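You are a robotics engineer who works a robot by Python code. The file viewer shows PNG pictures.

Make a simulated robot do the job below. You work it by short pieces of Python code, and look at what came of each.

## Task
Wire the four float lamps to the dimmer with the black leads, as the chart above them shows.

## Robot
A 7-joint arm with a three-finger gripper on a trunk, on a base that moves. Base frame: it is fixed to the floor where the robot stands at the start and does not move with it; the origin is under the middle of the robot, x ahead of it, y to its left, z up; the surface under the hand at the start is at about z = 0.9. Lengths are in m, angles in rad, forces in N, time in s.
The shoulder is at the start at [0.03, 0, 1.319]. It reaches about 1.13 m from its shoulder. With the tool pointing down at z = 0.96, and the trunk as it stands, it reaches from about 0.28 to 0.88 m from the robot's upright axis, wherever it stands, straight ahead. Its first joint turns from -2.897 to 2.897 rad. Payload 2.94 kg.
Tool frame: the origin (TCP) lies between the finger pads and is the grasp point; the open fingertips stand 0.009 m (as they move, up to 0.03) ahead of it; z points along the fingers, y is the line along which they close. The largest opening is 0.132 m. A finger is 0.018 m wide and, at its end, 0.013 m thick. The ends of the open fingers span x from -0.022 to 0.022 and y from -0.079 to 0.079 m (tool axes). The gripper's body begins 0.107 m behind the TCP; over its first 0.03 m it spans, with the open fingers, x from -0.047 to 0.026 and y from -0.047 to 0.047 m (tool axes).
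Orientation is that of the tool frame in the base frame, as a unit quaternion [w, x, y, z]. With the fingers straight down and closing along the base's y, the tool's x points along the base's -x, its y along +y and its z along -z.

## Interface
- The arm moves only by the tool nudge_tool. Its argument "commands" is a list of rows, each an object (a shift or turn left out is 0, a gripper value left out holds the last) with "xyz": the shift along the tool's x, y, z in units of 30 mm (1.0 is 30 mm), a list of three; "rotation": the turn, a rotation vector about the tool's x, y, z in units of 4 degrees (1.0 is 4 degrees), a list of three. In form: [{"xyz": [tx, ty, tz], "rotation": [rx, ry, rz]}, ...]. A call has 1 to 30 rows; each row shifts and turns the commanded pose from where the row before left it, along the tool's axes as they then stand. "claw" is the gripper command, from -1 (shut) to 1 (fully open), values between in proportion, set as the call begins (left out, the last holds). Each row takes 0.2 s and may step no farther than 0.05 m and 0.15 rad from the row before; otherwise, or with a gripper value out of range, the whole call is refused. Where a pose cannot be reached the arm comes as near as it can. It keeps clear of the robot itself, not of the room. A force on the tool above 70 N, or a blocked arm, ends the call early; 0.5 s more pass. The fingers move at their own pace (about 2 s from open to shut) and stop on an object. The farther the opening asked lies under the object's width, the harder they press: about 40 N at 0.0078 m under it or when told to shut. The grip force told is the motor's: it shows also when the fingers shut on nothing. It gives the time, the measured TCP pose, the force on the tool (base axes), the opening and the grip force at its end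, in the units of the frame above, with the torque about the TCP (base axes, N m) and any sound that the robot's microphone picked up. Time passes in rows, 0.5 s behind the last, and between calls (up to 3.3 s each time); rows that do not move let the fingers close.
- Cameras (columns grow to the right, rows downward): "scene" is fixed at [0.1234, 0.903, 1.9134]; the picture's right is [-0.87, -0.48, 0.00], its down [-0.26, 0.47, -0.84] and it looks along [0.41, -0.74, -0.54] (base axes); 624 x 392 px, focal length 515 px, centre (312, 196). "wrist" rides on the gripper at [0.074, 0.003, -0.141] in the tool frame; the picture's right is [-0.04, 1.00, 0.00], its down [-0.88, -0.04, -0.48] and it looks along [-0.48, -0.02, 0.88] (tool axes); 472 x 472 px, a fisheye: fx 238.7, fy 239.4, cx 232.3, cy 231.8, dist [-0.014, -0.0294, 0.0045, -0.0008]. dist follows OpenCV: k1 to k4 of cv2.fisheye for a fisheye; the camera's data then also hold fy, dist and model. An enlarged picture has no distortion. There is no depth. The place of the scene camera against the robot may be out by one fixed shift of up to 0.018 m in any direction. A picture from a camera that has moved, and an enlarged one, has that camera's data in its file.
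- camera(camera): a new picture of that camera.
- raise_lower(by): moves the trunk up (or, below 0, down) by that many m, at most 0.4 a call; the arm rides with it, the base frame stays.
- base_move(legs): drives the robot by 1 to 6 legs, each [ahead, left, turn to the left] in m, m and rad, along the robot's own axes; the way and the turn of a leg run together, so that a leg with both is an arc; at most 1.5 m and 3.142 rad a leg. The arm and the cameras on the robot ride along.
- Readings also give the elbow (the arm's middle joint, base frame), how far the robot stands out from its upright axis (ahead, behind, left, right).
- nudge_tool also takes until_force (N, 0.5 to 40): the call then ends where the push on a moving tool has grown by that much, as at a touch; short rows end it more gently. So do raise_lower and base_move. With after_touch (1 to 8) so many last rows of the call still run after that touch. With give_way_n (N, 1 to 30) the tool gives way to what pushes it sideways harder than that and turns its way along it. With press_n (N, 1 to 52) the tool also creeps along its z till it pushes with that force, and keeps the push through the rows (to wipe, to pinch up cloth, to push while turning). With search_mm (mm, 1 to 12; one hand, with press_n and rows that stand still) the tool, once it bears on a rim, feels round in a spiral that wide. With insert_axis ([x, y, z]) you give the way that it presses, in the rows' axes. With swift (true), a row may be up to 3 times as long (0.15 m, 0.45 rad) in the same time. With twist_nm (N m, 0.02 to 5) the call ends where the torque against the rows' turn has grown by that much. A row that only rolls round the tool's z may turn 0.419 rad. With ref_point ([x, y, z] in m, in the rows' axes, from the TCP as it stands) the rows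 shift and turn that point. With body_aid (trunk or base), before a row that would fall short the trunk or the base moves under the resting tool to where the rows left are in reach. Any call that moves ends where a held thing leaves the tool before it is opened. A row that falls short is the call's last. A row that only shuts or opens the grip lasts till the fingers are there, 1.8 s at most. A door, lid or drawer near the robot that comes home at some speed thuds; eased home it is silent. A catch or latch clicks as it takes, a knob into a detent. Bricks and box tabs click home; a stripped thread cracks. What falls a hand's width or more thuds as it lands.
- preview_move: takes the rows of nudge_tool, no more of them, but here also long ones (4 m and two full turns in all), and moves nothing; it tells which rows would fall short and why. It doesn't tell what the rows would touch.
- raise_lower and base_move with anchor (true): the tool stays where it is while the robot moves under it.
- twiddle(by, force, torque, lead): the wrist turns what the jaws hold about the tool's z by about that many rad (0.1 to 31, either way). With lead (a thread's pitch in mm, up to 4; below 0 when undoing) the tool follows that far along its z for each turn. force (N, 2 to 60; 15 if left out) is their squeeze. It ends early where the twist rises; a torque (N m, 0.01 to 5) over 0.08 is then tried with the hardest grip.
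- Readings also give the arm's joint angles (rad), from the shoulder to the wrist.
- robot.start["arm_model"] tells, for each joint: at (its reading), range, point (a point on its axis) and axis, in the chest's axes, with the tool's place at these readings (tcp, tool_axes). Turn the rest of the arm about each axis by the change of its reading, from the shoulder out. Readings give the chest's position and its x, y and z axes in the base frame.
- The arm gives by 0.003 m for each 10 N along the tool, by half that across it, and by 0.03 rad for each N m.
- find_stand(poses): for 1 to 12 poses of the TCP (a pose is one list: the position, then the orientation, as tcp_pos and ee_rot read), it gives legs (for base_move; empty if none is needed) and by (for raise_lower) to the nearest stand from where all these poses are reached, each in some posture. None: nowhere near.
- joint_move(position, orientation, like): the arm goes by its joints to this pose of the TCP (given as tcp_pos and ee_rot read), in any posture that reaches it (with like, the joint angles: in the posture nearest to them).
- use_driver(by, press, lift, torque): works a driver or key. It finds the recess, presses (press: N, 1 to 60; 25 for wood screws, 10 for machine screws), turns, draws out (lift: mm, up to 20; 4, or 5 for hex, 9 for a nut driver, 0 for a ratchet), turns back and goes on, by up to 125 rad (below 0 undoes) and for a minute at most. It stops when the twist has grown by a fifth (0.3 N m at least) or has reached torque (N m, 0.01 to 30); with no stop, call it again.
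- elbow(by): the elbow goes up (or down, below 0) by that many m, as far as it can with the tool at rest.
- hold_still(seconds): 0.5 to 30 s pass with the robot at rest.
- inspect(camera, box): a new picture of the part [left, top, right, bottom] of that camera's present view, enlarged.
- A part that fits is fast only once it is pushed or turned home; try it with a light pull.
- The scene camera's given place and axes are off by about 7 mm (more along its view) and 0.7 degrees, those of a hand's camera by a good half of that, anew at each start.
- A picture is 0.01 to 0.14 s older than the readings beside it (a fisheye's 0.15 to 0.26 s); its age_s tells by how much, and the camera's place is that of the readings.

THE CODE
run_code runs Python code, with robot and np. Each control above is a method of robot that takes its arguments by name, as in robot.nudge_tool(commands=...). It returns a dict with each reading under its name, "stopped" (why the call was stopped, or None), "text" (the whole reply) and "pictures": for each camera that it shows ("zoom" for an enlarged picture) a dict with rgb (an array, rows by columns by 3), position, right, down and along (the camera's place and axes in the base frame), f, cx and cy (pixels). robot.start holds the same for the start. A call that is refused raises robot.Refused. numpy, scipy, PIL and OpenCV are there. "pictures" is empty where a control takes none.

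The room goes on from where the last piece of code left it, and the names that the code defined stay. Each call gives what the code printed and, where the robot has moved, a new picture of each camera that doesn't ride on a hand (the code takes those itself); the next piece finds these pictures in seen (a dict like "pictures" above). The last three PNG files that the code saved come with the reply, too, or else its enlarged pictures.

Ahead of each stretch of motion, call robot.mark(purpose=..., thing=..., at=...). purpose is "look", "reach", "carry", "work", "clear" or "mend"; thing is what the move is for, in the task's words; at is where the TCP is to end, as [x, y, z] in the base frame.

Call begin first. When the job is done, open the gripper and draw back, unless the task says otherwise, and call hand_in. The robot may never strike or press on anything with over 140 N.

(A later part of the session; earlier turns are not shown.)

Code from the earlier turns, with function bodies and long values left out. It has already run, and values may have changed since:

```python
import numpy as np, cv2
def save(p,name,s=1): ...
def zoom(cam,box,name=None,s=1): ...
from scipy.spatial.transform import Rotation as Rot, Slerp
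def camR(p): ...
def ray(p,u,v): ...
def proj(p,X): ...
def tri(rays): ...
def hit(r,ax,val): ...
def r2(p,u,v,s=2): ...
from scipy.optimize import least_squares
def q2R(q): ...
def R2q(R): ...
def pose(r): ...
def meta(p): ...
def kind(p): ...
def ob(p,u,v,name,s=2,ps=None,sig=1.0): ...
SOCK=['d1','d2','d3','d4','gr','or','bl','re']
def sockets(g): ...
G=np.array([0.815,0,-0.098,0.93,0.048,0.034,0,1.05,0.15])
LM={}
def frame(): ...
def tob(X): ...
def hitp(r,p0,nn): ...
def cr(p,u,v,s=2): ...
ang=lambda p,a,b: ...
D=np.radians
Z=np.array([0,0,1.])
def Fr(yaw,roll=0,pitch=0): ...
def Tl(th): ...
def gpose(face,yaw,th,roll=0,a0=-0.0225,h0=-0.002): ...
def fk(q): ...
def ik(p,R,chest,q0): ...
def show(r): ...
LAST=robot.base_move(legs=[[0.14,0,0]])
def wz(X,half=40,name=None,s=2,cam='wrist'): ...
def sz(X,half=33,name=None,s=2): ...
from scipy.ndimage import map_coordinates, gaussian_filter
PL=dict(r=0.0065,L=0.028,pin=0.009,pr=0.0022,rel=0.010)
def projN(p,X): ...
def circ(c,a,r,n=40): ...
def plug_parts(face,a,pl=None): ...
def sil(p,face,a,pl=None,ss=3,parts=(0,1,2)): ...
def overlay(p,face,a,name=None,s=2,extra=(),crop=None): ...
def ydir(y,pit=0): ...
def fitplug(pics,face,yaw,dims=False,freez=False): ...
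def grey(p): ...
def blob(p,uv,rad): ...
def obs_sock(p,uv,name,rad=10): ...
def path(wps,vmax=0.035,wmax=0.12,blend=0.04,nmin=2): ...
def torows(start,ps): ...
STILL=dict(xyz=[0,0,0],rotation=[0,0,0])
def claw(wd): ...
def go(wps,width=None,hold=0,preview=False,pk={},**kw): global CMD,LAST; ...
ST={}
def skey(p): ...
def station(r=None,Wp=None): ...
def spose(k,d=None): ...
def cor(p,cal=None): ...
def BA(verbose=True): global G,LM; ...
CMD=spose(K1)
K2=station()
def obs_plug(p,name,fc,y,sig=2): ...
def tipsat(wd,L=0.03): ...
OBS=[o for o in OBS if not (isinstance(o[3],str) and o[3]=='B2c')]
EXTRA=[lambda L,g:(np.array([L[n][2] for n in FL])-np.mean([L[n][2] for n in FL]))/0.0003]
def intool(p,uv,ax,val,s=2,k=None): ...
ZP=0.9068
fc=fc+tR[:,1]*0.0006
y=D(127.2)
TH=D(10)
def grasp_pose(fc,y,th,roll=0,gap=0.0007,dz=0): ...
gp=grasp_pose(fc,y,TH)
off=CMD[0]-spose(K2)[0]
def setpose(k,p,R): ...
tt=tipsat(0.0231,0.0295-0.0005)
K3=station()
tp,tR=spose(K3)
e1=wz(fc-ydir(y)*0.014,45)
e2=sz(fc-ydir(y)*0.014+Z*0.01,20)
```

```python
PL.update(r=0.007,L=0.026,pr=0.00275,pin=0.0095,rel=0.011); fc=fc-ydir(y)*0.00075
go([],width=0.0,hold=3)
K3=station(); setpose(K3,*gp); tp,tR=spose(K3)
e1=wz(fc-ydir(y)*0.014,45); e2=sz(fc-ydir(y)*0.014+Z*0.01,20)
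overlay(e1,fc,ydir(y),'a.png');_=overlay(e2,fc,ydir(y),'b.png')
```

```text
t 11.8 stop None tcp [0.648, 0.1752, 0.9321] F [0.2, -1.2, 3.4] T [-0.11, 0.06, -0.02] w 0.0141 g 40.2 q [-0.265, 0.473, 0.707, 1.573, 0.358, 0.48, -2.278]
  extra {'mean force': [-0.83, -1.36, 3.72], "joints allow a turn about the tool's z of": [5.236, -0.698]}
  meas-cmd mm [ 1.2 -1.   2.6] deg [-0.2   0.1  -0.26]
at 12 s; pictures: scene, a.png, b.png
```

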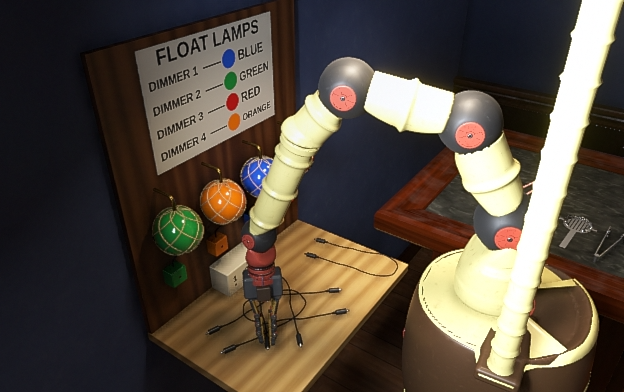

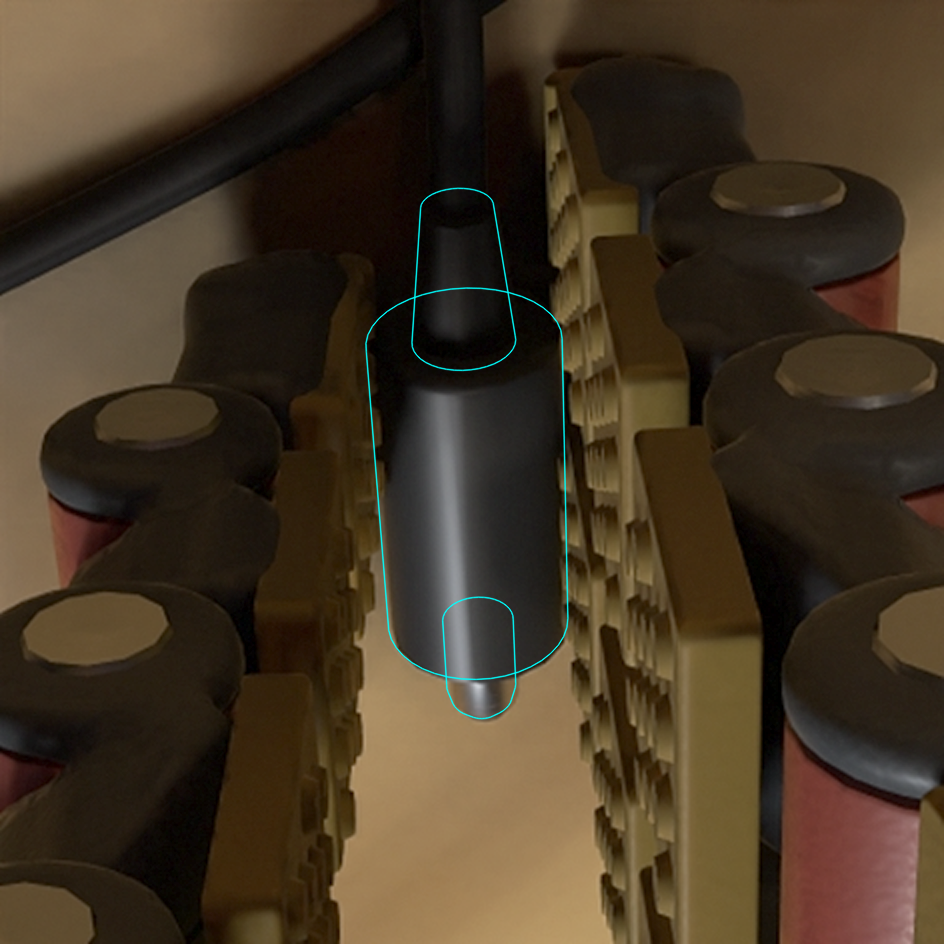

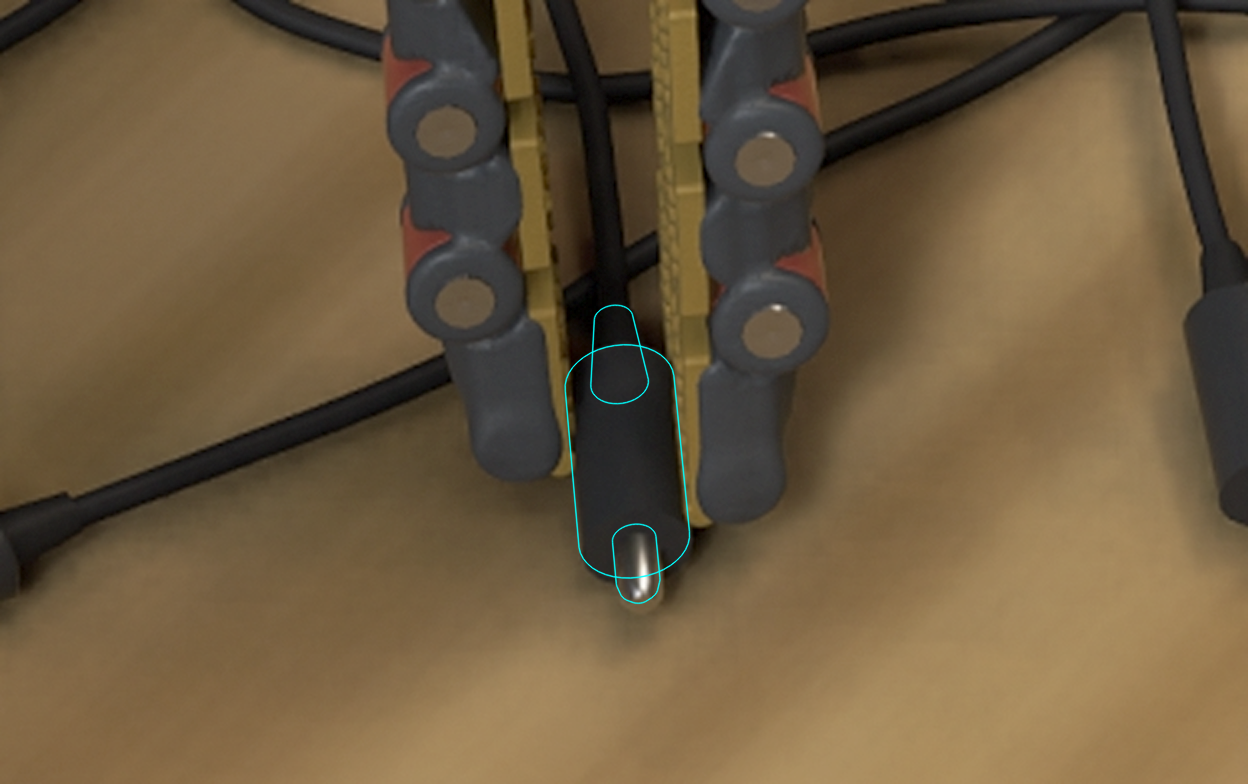

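```python
def boxpts(lo,hi,st=0.005):
    g=np.meshgrid(*[np.linspace(a,b,max(2,int((b-a)/st)+1)) for a,b in zip(lo,hi)]); return np.stack([x.ravel() for x in g],1)
def handpts(wd):
    h=wd/2; t=np.linspace(0,2*np.pi,36,endpoint=False); ring=lambda r,z:np.c_[r*np.cos(t),r*np.sin(t),0*t+z]
    return dict(tip=np.vstack([boxpts((-.022,h,.008),(.022,h+.013,.0265),.003),boxpts((-.009,-h-.013,.008),(.009,-h,.0265),.003)]),
      fing=np.vstack([boxpts((-.0235,h,-.06),(.0235,h+.021,.007)),boxpts((-.0105,-h-.021,-.06),(.0105,-h,.007)),boxpts((-.0235,-.04,-.11),(.0235,.04,-.08))]),
      body=boxpts((-.026,-.047,-.168),(.026,.047,-.107),.008),brown=boxpts((-.047,-.017,-.152),(-.026,.017,-.114)),
      cam=boxpts((.058,-.014,-.172),(.096,.018,-.133),.008),
      wrist=np.vstack([ring(.04,z) for z in np.arange(-.27,-.16,.01)]+[ring(.047*np.cos(a),-.268+.047*np.sin(a)) for a in np.linspace(-1.5,1.5,13)]))
PLUGGED=[]
def env(Pw):
    o,n,l=frame(); B=np.c_[(Pw-o)@n,(Pw-o)@l,Pw[:,2]]; out={}
    def bx(lo,hi):
        q=np.maximum(np.array(lo)-B,B-np.array(hi)); return (np.linalg.norm(np.maximum(q,0),axis=1)+np.minimum(q.max(1),0)).min()
    for k,v in zip(SOCK[4:],(.225,.075,-.075,-.225)):
        out['globe_'+k]=np.linalg.norm(B-[.0115,v,1.199],axis=1).min()-.058
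        out['cube_'+k]=bx((G[5],v-.024,G[7]-.024),(.07,v+.024,G[7]+.024))
    out['dimmer']=bx((0,-.1,.9),(.07,.1,.98)); out['shelf']=bx((-.342,-.315,.87),(.07,.315,.9)); out['wall']=(.07-B[:,0]).min()
    out['counter']=bx((-1,-1.2,0),(-.19,-.338,1.02))
    for k in PLUGGED:
        b=tob(LM[k]); out['plug_'+k]=bx((b[0]-.04,b[1],b[2]),b)-.007
    return out
def clear(ps,wd=0.014,th=0.02):
    H=handpts(wd); best={}
    for i,(p,R) in enumerate(ps):
        for part,P in H.items():
            for k,d in env(p+P@R.T).items():
                if d<best.get((part,k),(9,))[0]: best[(part,k)]=(d,i)
    print('clear:',[(a,b,round(float(d)*1000,1),i) for (a,b),(d,i) in sorted(best.items(),key=lambda x:x[1][0]) if d<th])
FT=tR.T@(fc-tp); AT=tR.T@ydir(y); print(FT,AT)
def TF():
    a=AT/np.linalg.norm(AT); h=np.cross(a,[0,1,0.]);h/=np.linalg.norm(h); return np.stack([a,np.cross(h,a),h],1)
def hold_at(face,yaw,roll,pitch=0):
    R=Fr(yaw,roll,pitch)@TF().T; return np.array(face)-R@FT,R
o_,n_,l_=frame()
wps=[hold_at(fc+Z*0.035,y,0),hold_at([0.68,0.13,0.96],D(45),D(12)),hold_at(LM['d1']-n_*0.07+Z*0.012,G[2],D(52)),hold_at(LM['d1']-n_*0.022,G[2],D(55))]
ps=go(wps,preview=True,pk=dict(wmax=0.125)); clear(ps[1:])
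for ro in (45,50,55,60): clear([hold_at(LM['d1'],G[2],D(ro))],0.024,0.04)
```

```text
[-0.0218 -0.      0.0292] [-0.9848 -0.      0.1736]
26 every row is in reach
clear: [('tip', 'shelf', 9.7, 24), ('fing', 'shelf', 14.0, 24)]
clear: [('tip', 'dimmer', 0.3, 0), ('fing', 'dimmer', 2.2, 0), ('tip', 'shelf', 8.1, 0), ('fing', 'shelf', 15.8, 0), ('wrist', 'globe_bl', 17.6, 0), ('body', 'dimmer', 21.9, 0), ('brown', 'cube_bl', 35.2, 0), ('wrist', 'globe_re', 37.3, 0), ('brown', 'dimmer', 38.2, 0)]
clear: [('tip', 'dimmer', 0.3, 0), ('fing', 'dimmer', 2.2, 0), ('tip', 'shelf', 6.8, 0), ('fing', 'shelf', 12.8, 0), ('body', 'dimmer', 19.6, 0), ('brown', 'dimmer', 28.0, 0), ('brown', 'cube_bl', 35.2, 0), ('wrist', 'globe_re', 37.2, 0), ('wrist', 'globe_bl', 37.2, 0)]
clear: [('tip', 'dimmer', 0.3, 0), ('fing', 'dimmer', 2.2, 0), ('tip', 'shelf', 5.6, 0), ('fing', 'shelf', 9.9, 0), ('brown', 'dimmer', 17.1, 0), ('body', 'dimmer', 19.6, 0), ('brown', 'cube_bl', 35.3, 0)]
clear: [('tip', 'dimmer', 0.3, 0), ('fing', 'dimmer', 2.2, 0), ('tip', 'shelf', 4.6, 0), ('brown', 'dimmer', 5.6, 0), ('fing', 'shelf', 7.2, 0), ('body', 'dimmer', 19.6, 0), ('wrist', 'dimmer', 31.2, 0), ('brown', 'cube_bl', 35.4, 0)]
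at 12 s; pictures: scene
```

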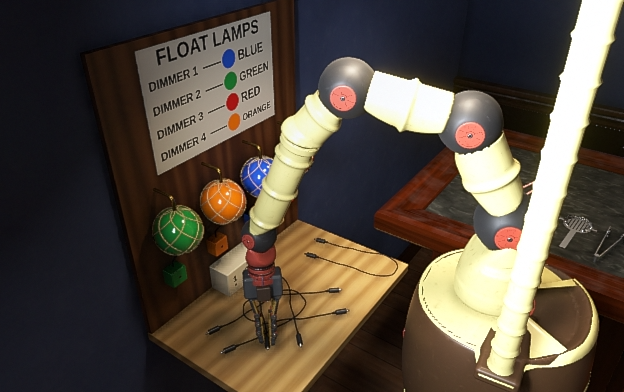

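```python
RD=D(50)
wps=[hold_at(fc+Z*0.035,y,0),hold_at([0.68,0.13,0.96],D(45),D(12)),hold_at(LM['d1']-n_*0.07+Z*0.012,G[2],RD-D(3)),hold_at(LM['d1']-n_*0.02,G[2],RD)]
fl=lambda v:[float(x) for x in v]
robot.mark(purpose='carry',thing='black lead plug to dimmer 1',at=fl(wps[-1][0]))
go(wps,pk=dict(wmax=0.125),hold=2)
def ring(k,r=0.0033):
    c=circ(LM[k],frame()[1],r); return np.vstack([c,c[:1]])
def look_ins(k,half=45):
    global KK,e1,e2,WW
    KK=station(); tp,tR=spose(KK); f=tp+tR@FT; a=tR@AT
    WW=robot.camera(camera='wrist')['pictures']['wrist']; save(WW,'w.png',2)
    e1=wz(f,half); e2=sz(f,20)
    overlay(e1,f,a,'a.png',extra=[ring(k)]); overlay(e2,f,a,'b.png',extra=[ring(k)])
look_ins('d1')
```

```text
t 18.1 stop None tcp [0.7699, 0.0533, 0.9441] F [-0.3, -0.1, -0.1] T [-0.01, 0.02, -0.06] w 0.0141 g 40.1 q [0.264, 0.682, 0.696, 1.424, 1.368, 0.904, -1.286]
  extra {'mean force': [0.17, 0.24, -0.4], "joints allow a turn about the tool's z of": [4.363, -2.094]}
  meas-cmd mm [ 1.1 -1.1  0.4] deg [-0.28  0.18  0.2 ]
at 18 s; pictures: scene, w.png, a.png, b.png
```

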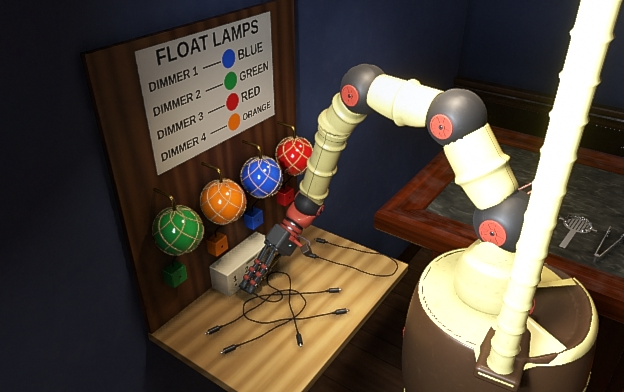

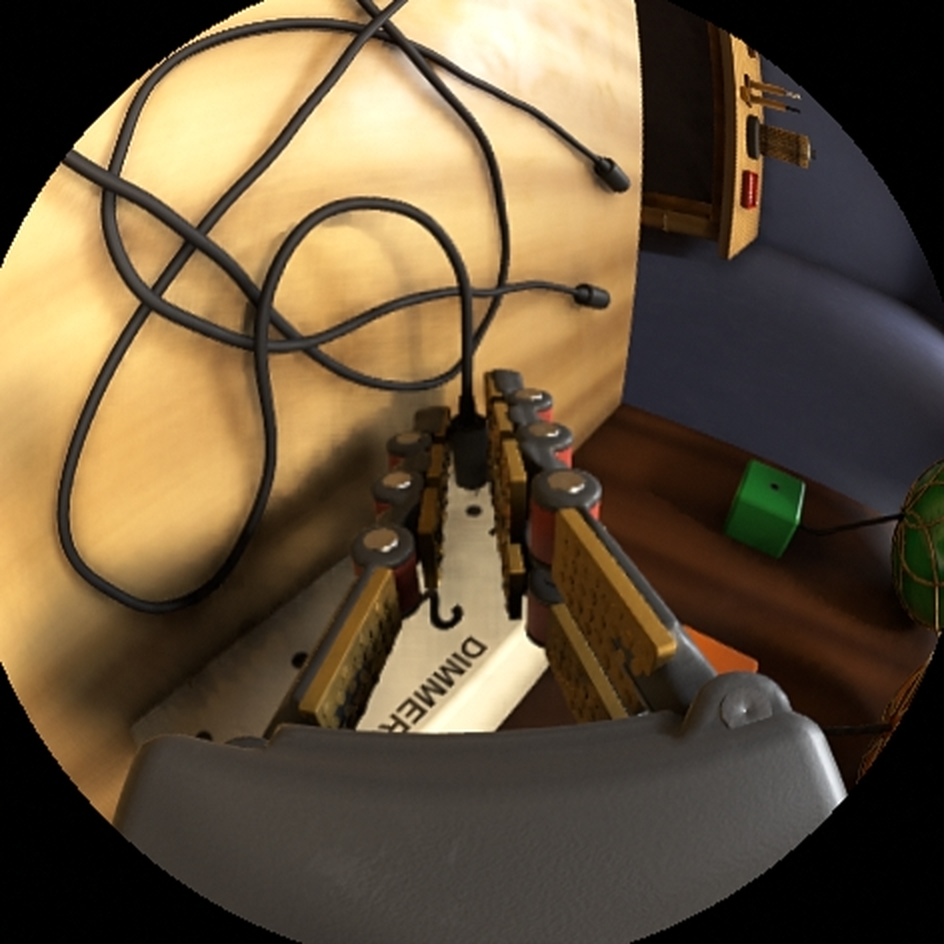

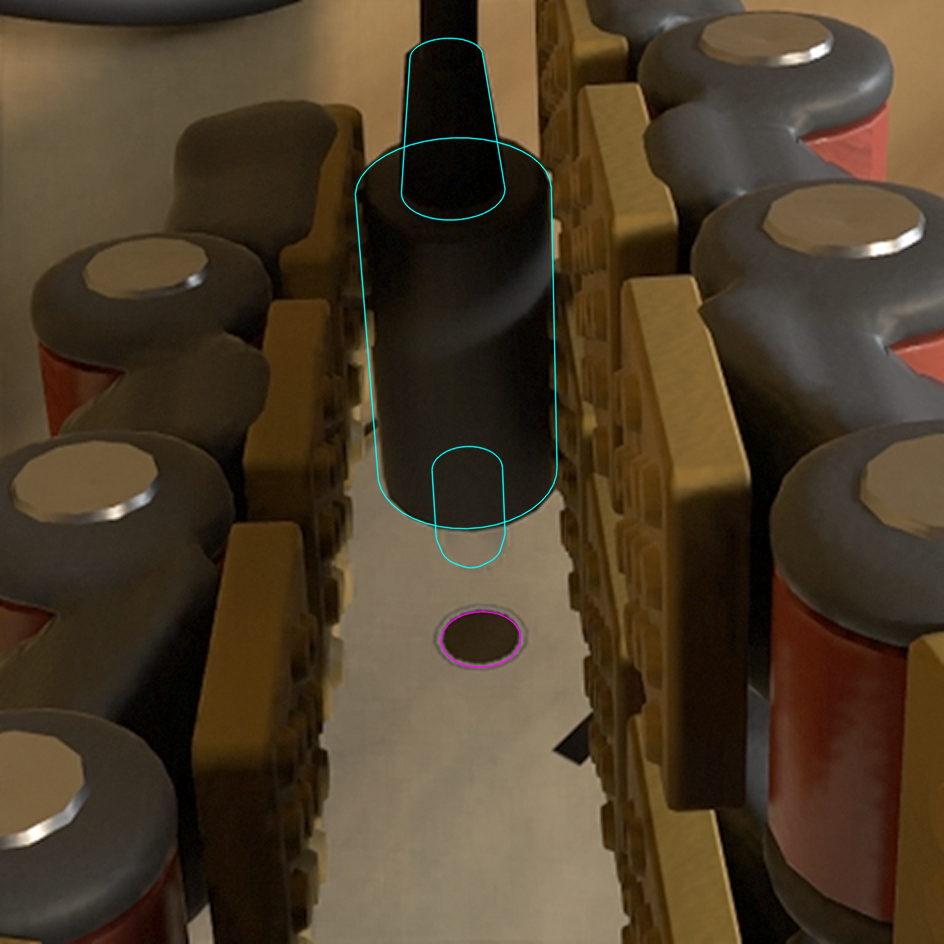

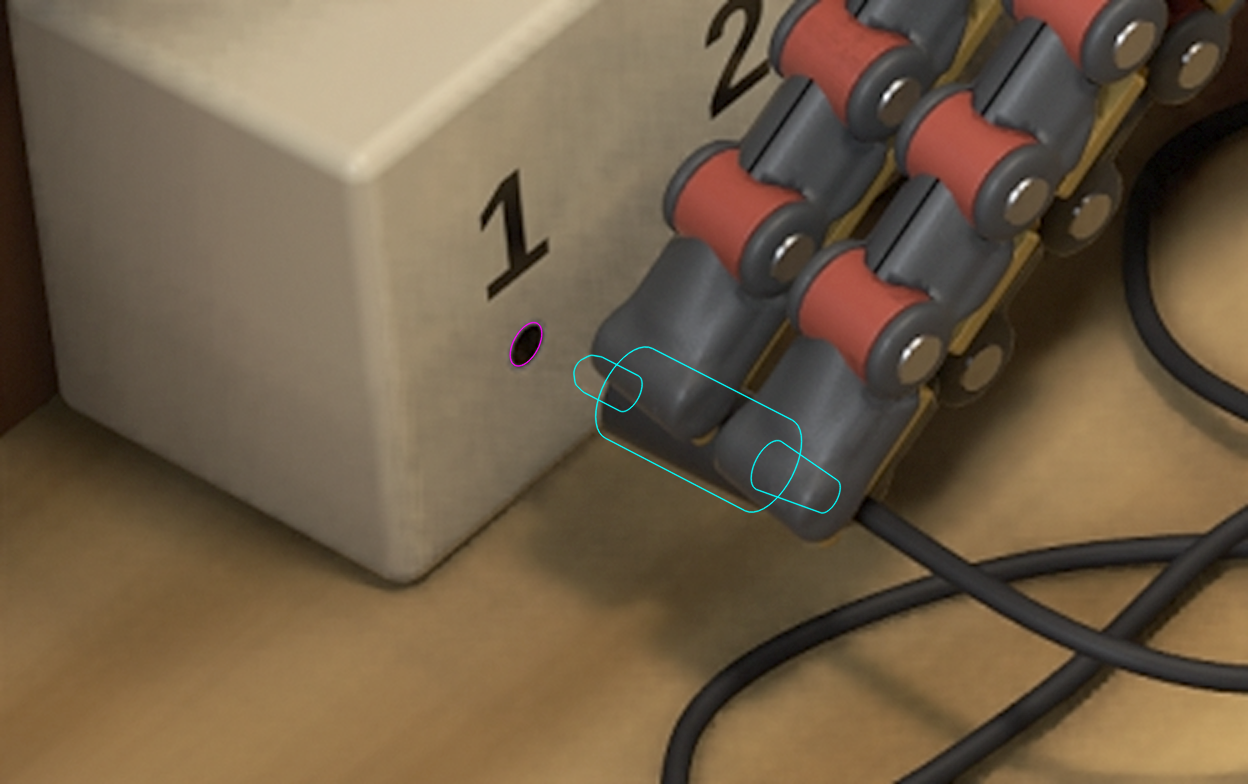

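```python
def auto_sock(p,k,add=True):
    q=cor(p); uv=proj(q,LM[k]); rad=np.max(np.linalg.norm(projN(q,ring(k))-uv,axis=1))
    c=blob(p,uv,rad*1.7)
    if add: ob(p,*c,k,s=1)
    print(k,'pred',(2*uv).round(1),'seen',(2*c).round(1)); 
    im=overlay(p,None,None,s=2); cv2.drawMarker(im,tuple(int(x) for x in 2*c),(0,255,255),cv2.MARKER_CROSS,12,1)
    cc=(2*c).astype(int); return np.pad(im,((120,120),(120,120),(0,0)))[cc[1]:cc[1]+240,cc[0]:cc[0]+240]
ims=[auto_sock(e1,'d1'),auto_sock(wz(LM['gr'],40),'gr'),auto_sock(e2,'d1'),auto_sock(sz(LM['gr'],20),'gr'),auto_sock(sz(LM['or'],20),'or'),auto_sock(sz(LM['bl'],20),'bl'),auto_sock(sz(LM['re'],20),'re')]
save(np.hstack(ims),'a.png')
for k,uv in {'@r3':(766,38),'@r2':(843,219),'@t3':(146,267),'@t2':(85,481)}.items(): ob(e1,*uv,k,ps=KK,sig=2)
for k,uv in {'@r3':(921,357),'@r2':(1026,202),'@t3':(981,366),'@t2':(1091,216)}.items(): ob(e2,*uv,k,ps=KK,sig=1)
EXTRA.append(lambda L,g:np.r_[(L['@r3']-L['@t3']*[1,-1,1]-[0.013,0,0])/0.0003,(L['@r2']-L['@t2']*[1,-1,1]-[0.013,0,0])/0.0003,(L['@r3'][0]-0.0235)/0.0007])
p=wz(LM['B1c'],40); f_,y_,im=obs_plug(p,'B1',LM['B1c']+ydir(D(63))*0.016,D(63),sig=4); OBS.pop()
BA()
tp,tR=spose(KK); o_,n_,l_=frame()
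print({k:v for k,v in LM.items() if k[0]=='@'})
print('face-sock (n,l,z) mm',(tob(tp+tR@FT)-tob(LM['d1']))*1000,'axis',np.degrees([(tR@AT)@l_,(tR@AT)[2]]))
def enh(p,X,half,sc=4):
    c=proj(cor(p),X).astype(int); im=p['rgb'][max(0,c[1]-half):c[1]+half,max(0,c[0]-half):c[0]+half].astype(float)
    im=np.clip((im-im.min())/(np.percentile(im,99.5)-im.min()),0,1)*255
    return cv2.resize(im.astype(np.uint8),(600,600),interpolation=cv2.INTER_CUBIC)
save(np.hstack([enh(e1,tp+tR@FT+n_*.01,70),enh(e2,tp+tR@FT,60)]),'b.png')
_=overlay(e2,tp+tR@FT,tR@AT,'c.png',extra=[ring('d1')])
```

```text
d1 pred [480.9 639.2] seen [480.9 637. ]
gr pred [374.3 456.8] seen [358.4 457.7]
d1 pred [526.1 344.3] seen [526.9 345.4]
gr pred [625.9 391.9] seen [627.3 392. ]
or pred [628.  383.1] seen [628.7 382.9]
bl pred [622.6 398.4] seen [622.6 398. ]
re pred [622.5 383. ] seen [621.9 383.6]
s [ 0.0077  0.0212 -0.0048  0.0096  0.0006  0.0017] 
w [-0.0019 -0.0023  0.0051  0.0012  0.0016  0.0056] [0.0003 0.0004 0.0006 0.0022 0.0019 0.0021] 
G [ 0.8101 -0.0025 -0.1087  0.927   0.048   0.034   0.      1.0469  0.1501] 
  [0.0011 0.001  0.0025 0.0011 0.0002 0.0003 0.0002 0.001  0.0004]
[('s', 'D2t', 0.6), ('s', 'C1c', 0.61)]
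 st [ 0.449  -0.2151  1.2776] [-0.5  0.2  0.7  0.6 -0.   0.1] a-b [0.6 0.7 0.7]
 st [ 0.5857 -0.2137  1.2796] [ 2.9 -0.6 -1.1 -0.8  0.5 -1. ] a-b [-0.8 -1.  -0.4]
 st [0.6447 0.1738 0.9663] [-0.1  0.9 -0.1 -0.3  0.4 -0.5] a-b [-0.2  0.4 -0.2]
 st [0.7699 0.0536 0.9439] [-1.3 -0.6  0.6  0.5 -1.2  0.1] a-b [-0.  -0.5  0.5]
{'@r2': array([ 0.0233,  0.0195, -0.0258]), '@r3': array([ 0.0234,  0.0189, -0.0001]), '@t2': array([ 0.0104, -0.0195, -0.0259]), '@t3': array([ 0.0104, -0.0189,  0.    ])}
face-sock (n,l,z) mm [-20.7653  -2.3126   1.3496] axis [ 0.1846 -0.0527]
at 18 s; pictures: a.png, b.png, c.png
```

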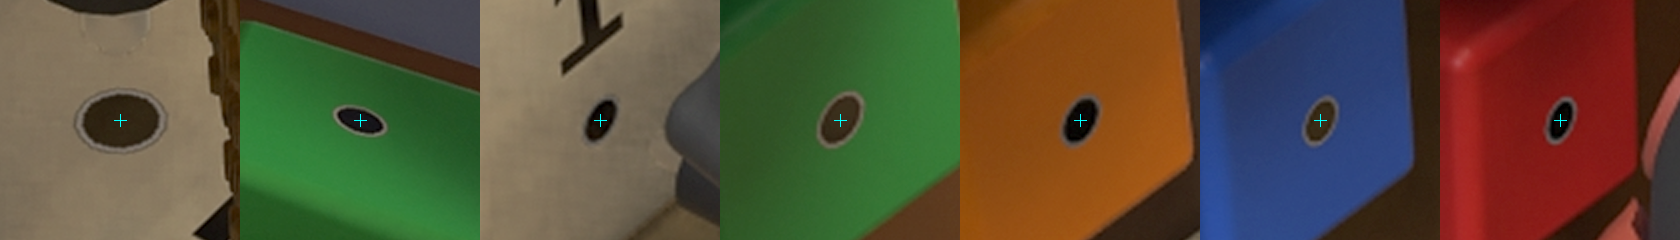

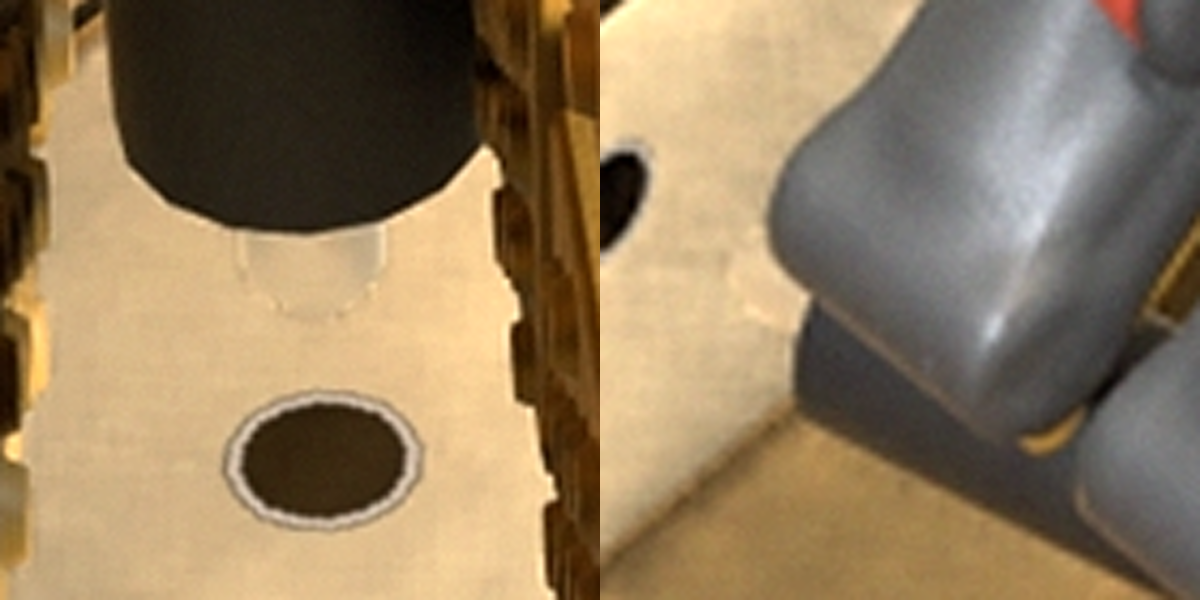

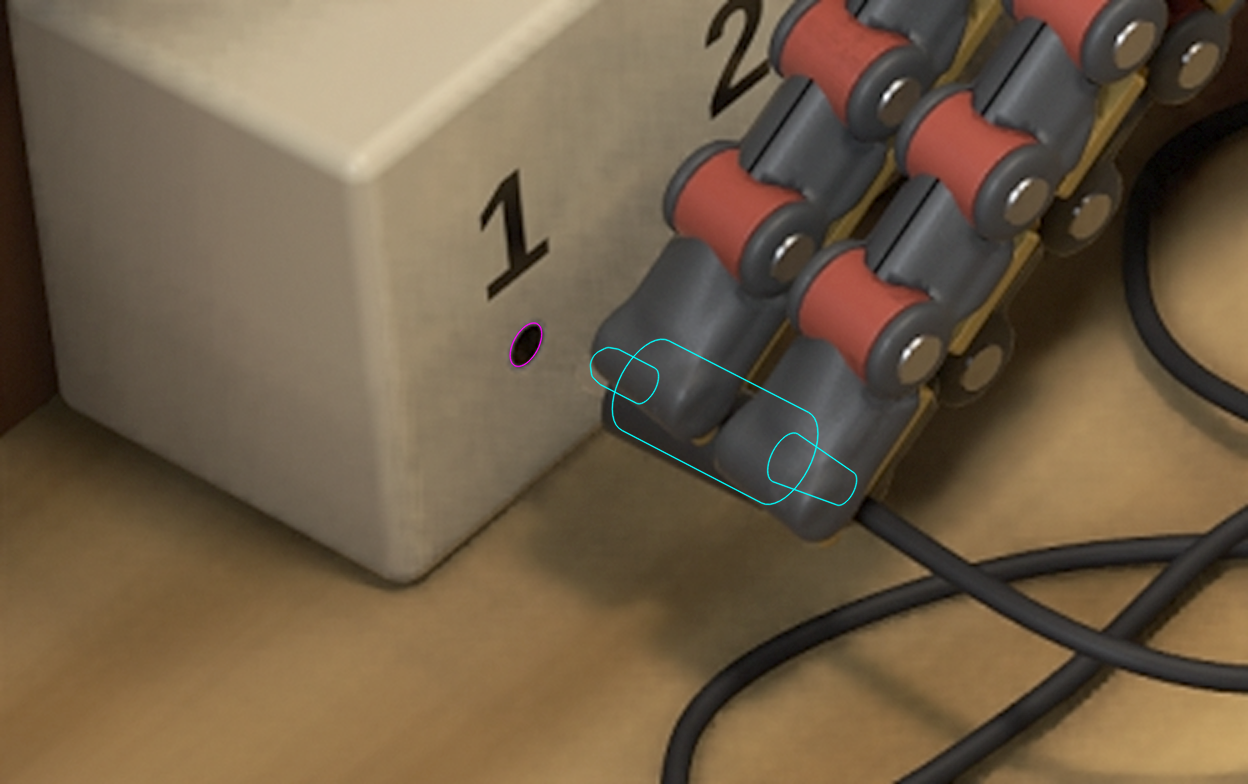

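```python
def hullpts(q,P): return cv2.convexHull(projN(q,P).astype(np.float32))[:,0]
def sdist(h,pts):
    h=h.astype(float); e=np.roll(h,-1,0)-h; L=np.linalg.norm(e,axis=1); m=L>1e-6; nn=np.c_[e[m,1],-e[m,0]]/L[m,None]; hh=h[m]
    if ((hh-h.mean(0))*nn).sum()<0: nn=-nn
    d=((pts[:,None]-hh[None])*nn[None]).sum(2); return d.max(1),nn[d.argmax(1)]
def edges(p,face,a,occ=(),rng=0.002,parts=(0,1)):
    q=cor(p); pxmm=q['f']/np.linalg.norm(face-q['position']); hs=[hullpts(q,P) for P in plug_parts(face,a)]; oh=[hullpts(q,P) for P in occ]
    im=cv2.GaussianBlur(p['rgb'].astype(np.float32),(0,0),0.7); g=im.max(2)+0.7*(im.max(2)-im.min(2)); out=[]
    for i in parts:
        h=hs[i]; c=np.vstack([h,h[:1]]); s=np.r_[0,np.cumsum(np.linalg.norm(np.diff(c,axis=0),axis=1))]
        t=np.arange(0,s[-1],pxmm*0.001); pts=np.c_[np.interp(t,s,c[:,0]),np.interp(t,s,c[:,1])]; _,nn=sdist(h,pts)
        ok=np.ones(len(pts),bool)
        for j,h2 in enumerate(hs):
            if j!=i: ok&=sdist(h2,pts)[0]>pxmm*0.0008
        for h2 in oh: ok&=sdist(h2,pts)[0]>pxmm*0.0008
        tt=np.arange(-rng*pxmm,rng*pxmm,0.25)
        for pt,n1 in zip(pts[ok],nn[ok]):
            xy=pt+tt[:,None]*n1; v=map_coordinates(g,[xy[:,1]-.5,xy[:,0]-.5],order=1,mode='nearest'); dv=gaussian_filter(np.gradient(v),2)*4; j=dv.argmax()
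            if dv[j]>5 and 1<j<len(tt)-2: out.append((i,xy[j]))
    return out
def fingocc(tp,tR,wd):
    h=wd/2; c=lambda lo,hi:tp+np.array([[x,y,z] for x in (lo[0],hi[0]) for y in (lo[1],hi[1]) for z in (lo[2],hi[2])])@tR.T
    return [np.vstack([c((-.022,h-.001,-.06),(.022,h+.004,.029)),c((-.021,h,-.06),(.021,h+.012,.025))]),c((-.009,-h-.013,-.06),(.009,-h+.001,.029))]
def fit_edges(pics,face,a,occs,prior=(0.002,0.002,0.002,0.03,0.03),name='a.png',rngs=(0.003,0.0015,0.001),extra=()):
    b=np.cross(Z,a);b/=np.linalg.norm(b);h=np.cross(a,b); qs=[cor(p) for p in pics]
    def un(x):
        aa=a+b*x[3]+h*x[4]; aa/=np.linalg.norm(aa); return face+x[:3]+(aa-a)*0.013,aa
    x=np.zeros(5)
    for rng in rngs:
        E=[edges(p,*un(x),oc,rng) for p,oc in zip(pics,occs)]
        def f(x):
            fc_,aa=un(x); pp=plug_parts(fc_,aa); r=[]
            for q,e in zip(qs,E):
                pxmm=q['f']/np.linalg.norm(face-q['position'])
                for i in (0,1):
                    pt=np.array([t[1] for t in e if t[0]==i])
                    if len(pt):
                        uv=projN(q,pp[i]); hh=uv[cv2.convexHull(uv.astype(np.float32),returnPoints=False)[:,0]]
                        r+=list(sdist(hh,pt)[0]/pxmm/(0.0003 if i==0 else 0.0005))
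            r=np.array(r); return np.r_[np.sign(r)*np.sqrt(np.log1p(r*r)),x/np.array(prior)]
        x=least_squares(f,x,x_scale=[1e-3]*3+[.03]*2).x
    fc_,aa=un(x); ims=[]
    for p,e in zip(pics,E):
        q=cor(p); s=max(2,int(round(13000/(q['f']/np.linalg.norm(face-q['position'])))))
        im=overlay(p,fc_,aa,s=s,extra=extra)
        for t in e: cv2.circle(im,tuple(int(v) for v in t[1]*s),2,(255,0,0),-1)
        c=(proj(q,fc_-aa*0.008)*s).astype(int); ims.append(np.pad(im,((380,380),(380,380),(0,0)))[c[1]:c[1]+760,c[0]:c[0]+760])
    if name: save(np.hstack(ims),name)
    return fc_,aa
oc=fingocc(tp,tR,0.014)
f_,a_=fit_edges([e1,e2],tp+tR@FT,tR@AT,[oc,oc[:1]],extra=[ring('d1')])
print(tR.T@(f_-tp),tR.T@a_,np.degrees(np.arcsin((tR.T@a_)[2])))
print('face-sock',(tob(f_)-tob(LM['d1']))*1000,'tip',(tob(f_+a_*.008)-tob(LM['d1']))*1000,np.degrees([a_@l_,a_[2]]))
```

```text
[-0.0227  0.0004  0.0305] [-0.9832  0.0163  0.1816] 10.460538260110882
face-sock [-19.6454  -1.1889   0.9097] tip [-11.6471  -1.0297   0.9603] [1.1401 0.3619]
at 18 s; pictures: a.png
```

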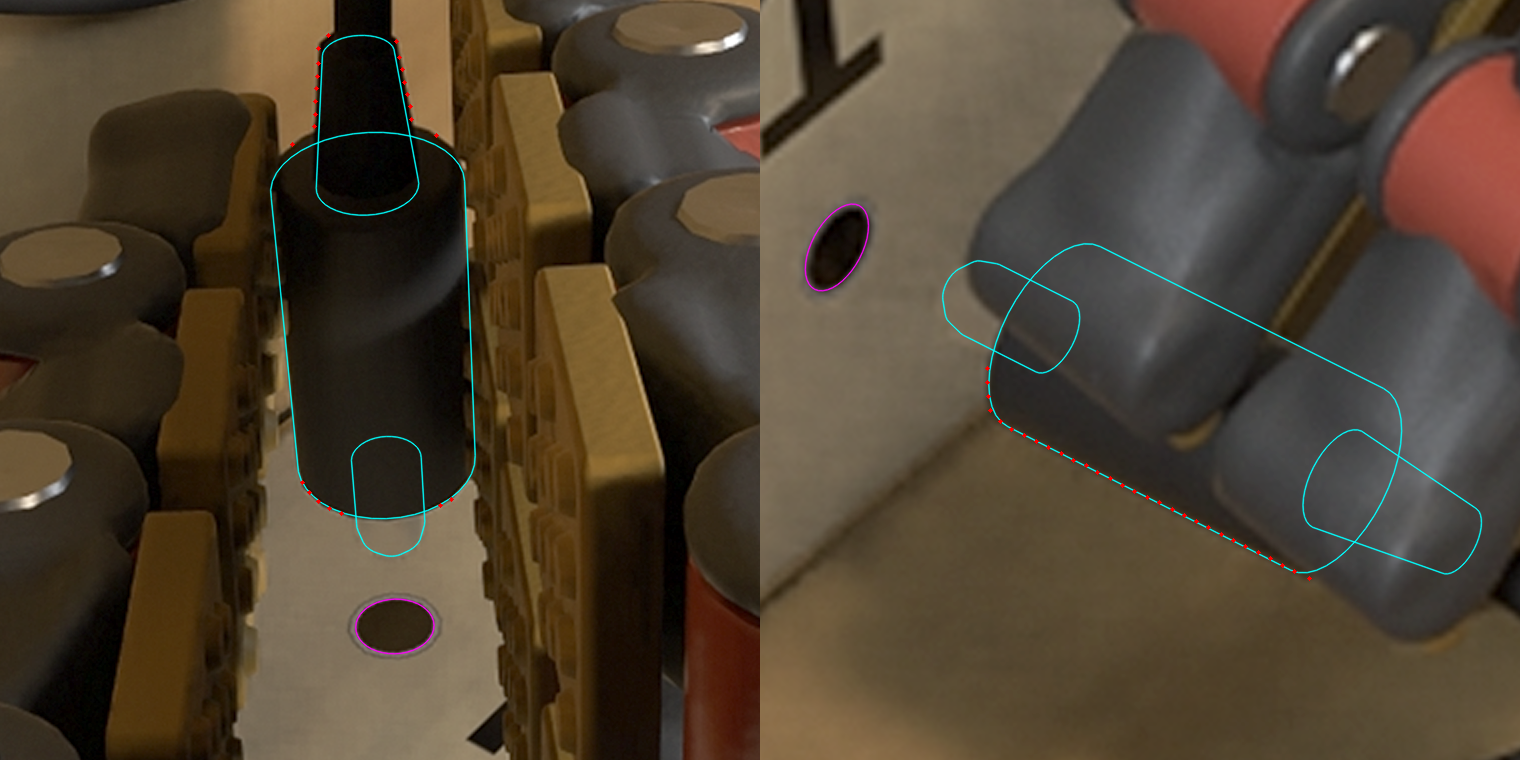

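```python
PL['L']=0.0263
def plug_parts(face,a,pl=None):
    q=pl or PL
    return [np.vstack([circ(face,a,q['r']),circ(face-a*q['L'],a,q['r'])]),
            np.vstack([circ(face-a*q['L'],a,0.0039),circ(face-a*(q['L']+0.0105),a,0.0029)]),
            np.vstack([circ(face,a,q['pr'])]+[circ(face+a*(q['pin']-q['pr']+q['pr']*np.sin(t)),a,q['pr']*np.cos(t)) for t in (0,.5,1.,1.5)])]
FT=tR.T@(f_-tp); AT=tR.T@a_
def rows_to(ps,hold=0,**kw):
    global CMD,LAST
    b=pose(LAST)[0]
    LAST=robot.nudge_tool(commands=torows(CMD,ps)+[STILL]*hold,**kw); show(LAST)
    if ps: CMD=ps[-1]
    m=pose(LAST); print('  moved (n,l,z) mm',((tob(m[0])-tob(b))*1000).round(1),'meas-cmd (n,l,z)',((tob(m[0])-tob(CMD[0]))*1000).round(1))
    if LAST['stopped']: CMD=m
    return LAST
err=f_+a_*.008-LM['d1']; lat=err-n_*(err@n_); dist=-(f_-LM['d1'])@n_
p0=CMD[0]-lat; PRE=(pose(LAST)[0],f_)
ds=[0.003,0.006]+list(np.arange(0.008,dist+0.0016,0.0015))
robot.mark(purpose='work',thing='black lead plug into dimmer 1',at=fl(p0+n_*dist))
r=rows_to([(p0+n_*d,CMD[1]) for d in ds],hold=3,until_force=14); print(r['text'],ds[-1],dist)
look_ins('d1')
```

```text
t 21.0 stop None tcp [0.7856, 0.052, 0.9439] F [-10.6, -1.6, 2.1] T [-0.01, 0.08, 0.11] w 0.0141 g 39.9 q [0.257, 0.723, 0.668, 1.379, 1.346, 0.916, -1.237]
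  extra {'mean force': [-10.0, -0.78, 1.5], "joints allow a turn about the tool's z of": [4.363, -1.92]}
  moved (n,l,z) mm [15.7  0.4 -0.2] meas-cmd (n,l,z) [-3.  -1.6  1.2]
t: 21.0
tcp_pos: [0.7856, 0.052, 0.9439]
ee_rot: [0.099, 0.086, 0.899, 0.418]
ft_force: [-10.6, -1.6, 2.1]
mean force: [-10.0, -0.78, 1.5]
wrist_torque: [-0.01, 0.08, 0.11]
gripper_width: 0.0141
grasp_force: 39.9
joint angles: [0.257, 0.723, 0.668, 1.379, 1.346, 0.916, -1.237]
elbow: [0.5334, -0.0968, 1.4859]
joints allow a turn about the tool's z of: [4.363, -1.92]
trunk travel left (down, up): [-0.383, 0.157]
robot x, y, heading: [0.1416, 0.0005, 0.001]
stands out: [0.675, 0.279, 0.273, 0.27]
chest position: [0.1455, 0.0002, 1.3191]
chest axes: [[1.0, 0.0, -0.0036], [0.0, 1.0, 0.0004], [0.0036, -0.0004, 1.0]] 0.019999999999999997 0.019645396657131865
at 21 s; pictures: scene, w.png, a.png, b.png
```

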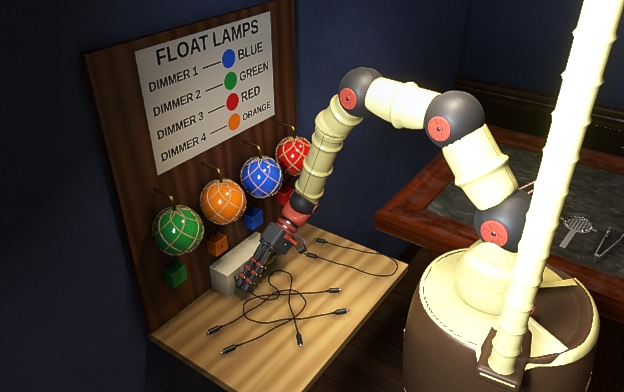

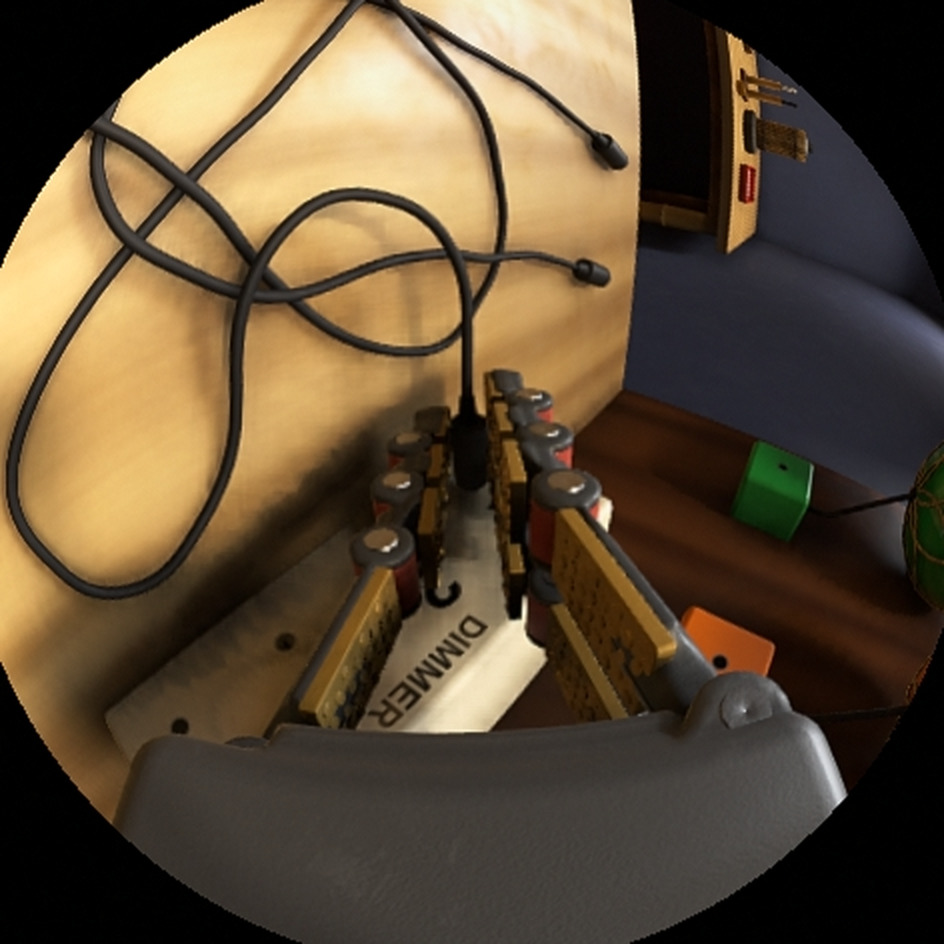

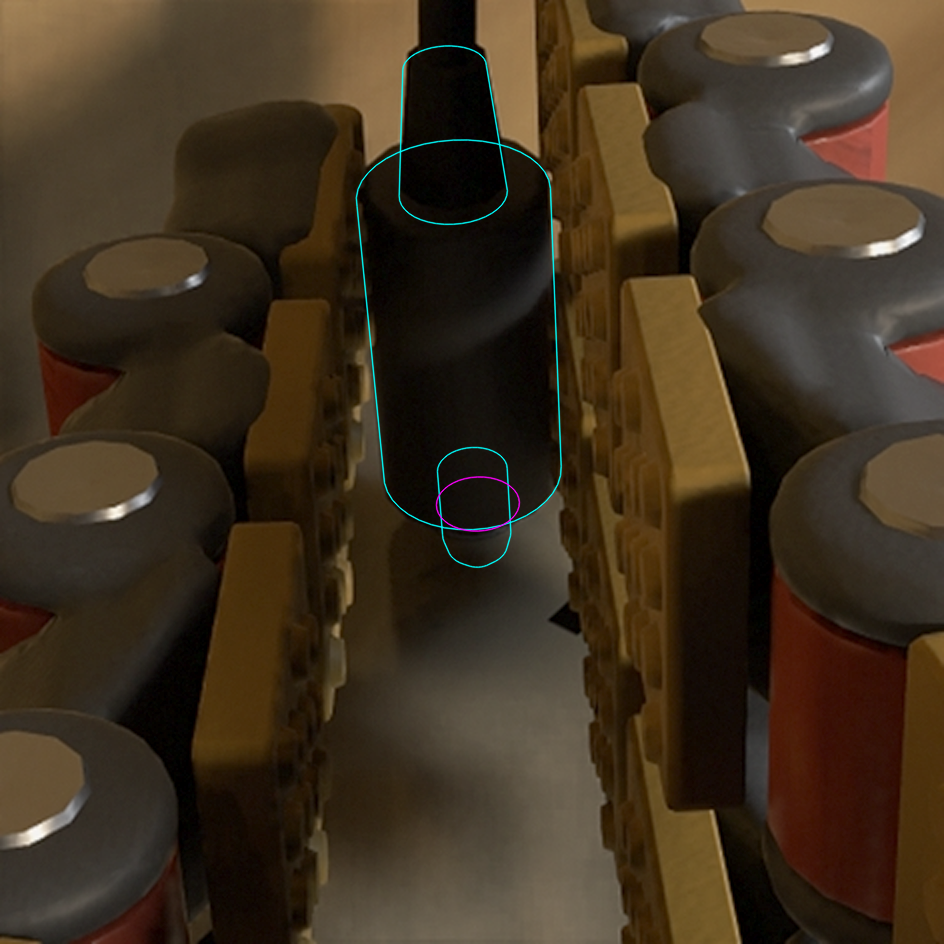

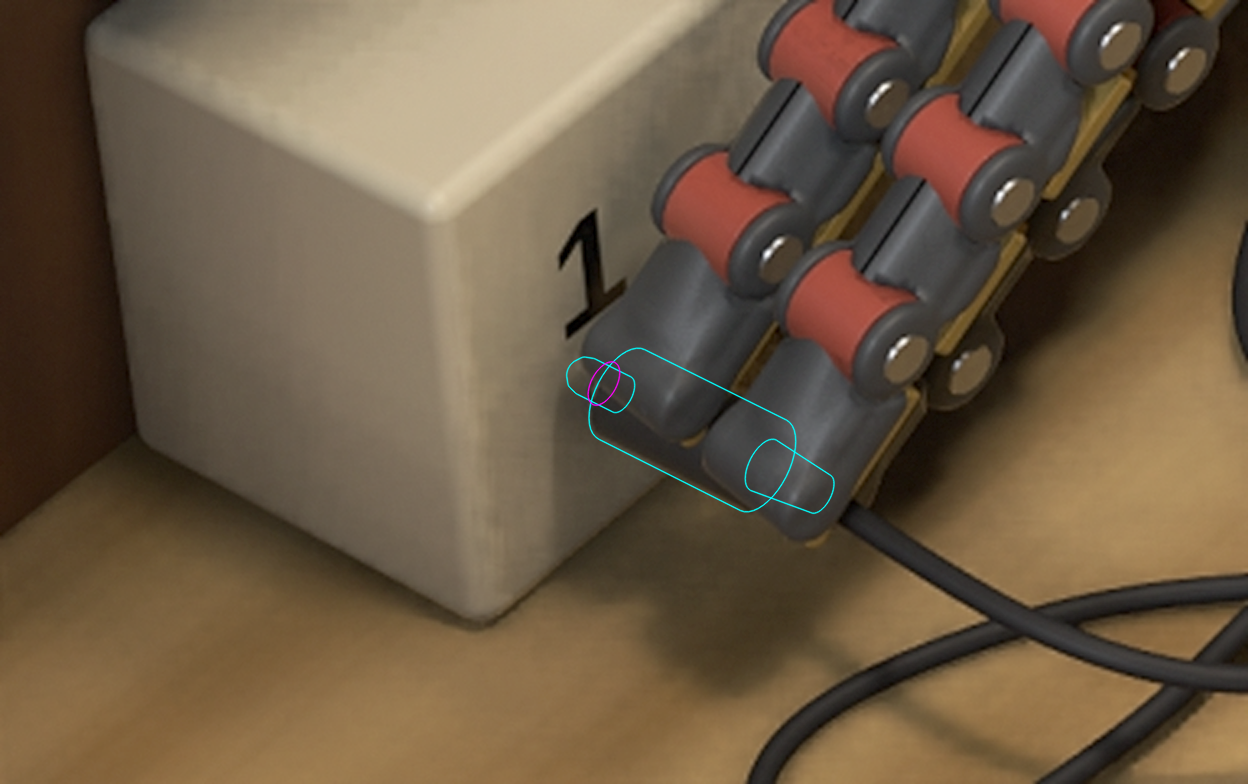

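```python
c0=CMD
r=rows_to([(c0[0]+n_*d,c0[1]) for d in (0.0015,0.003,0.0045,0.006)],hold=3,until_force=18); print([l for l in r['text'].split('\n') if 'sound' in l or 'click' in l])
print('total',(tob(pose(LAST)[0])-tob(PRE[0]))*1000)
look_ins('d1')
```

```text
t 22.6 stop None tcp [0.7906, 0.0524, 0.9431] F [-15.2, -0.3, 4.6] T [0.09, 0.04, 0.21] w 0.0141 g 39.7 q [0.258, 0.738, 0.66, 1.361, 1.335, 0.923, -1.223]
  extra {'mean force': [-14.92, -0.44, 3.63], "joints allow a turn about the tool's z of": [4.189, -1.92], 'heard': 'snap'}
  moved (n,l,z) mm [ 4.9  0.9 -0.8] meas-cmd (n,l,z) [-4.1 -0.7  0.4]
[]
total [20.6755  1.3511 -1.    ]
at 23 s; pictures: scene, w.png, a.png, b.png
```

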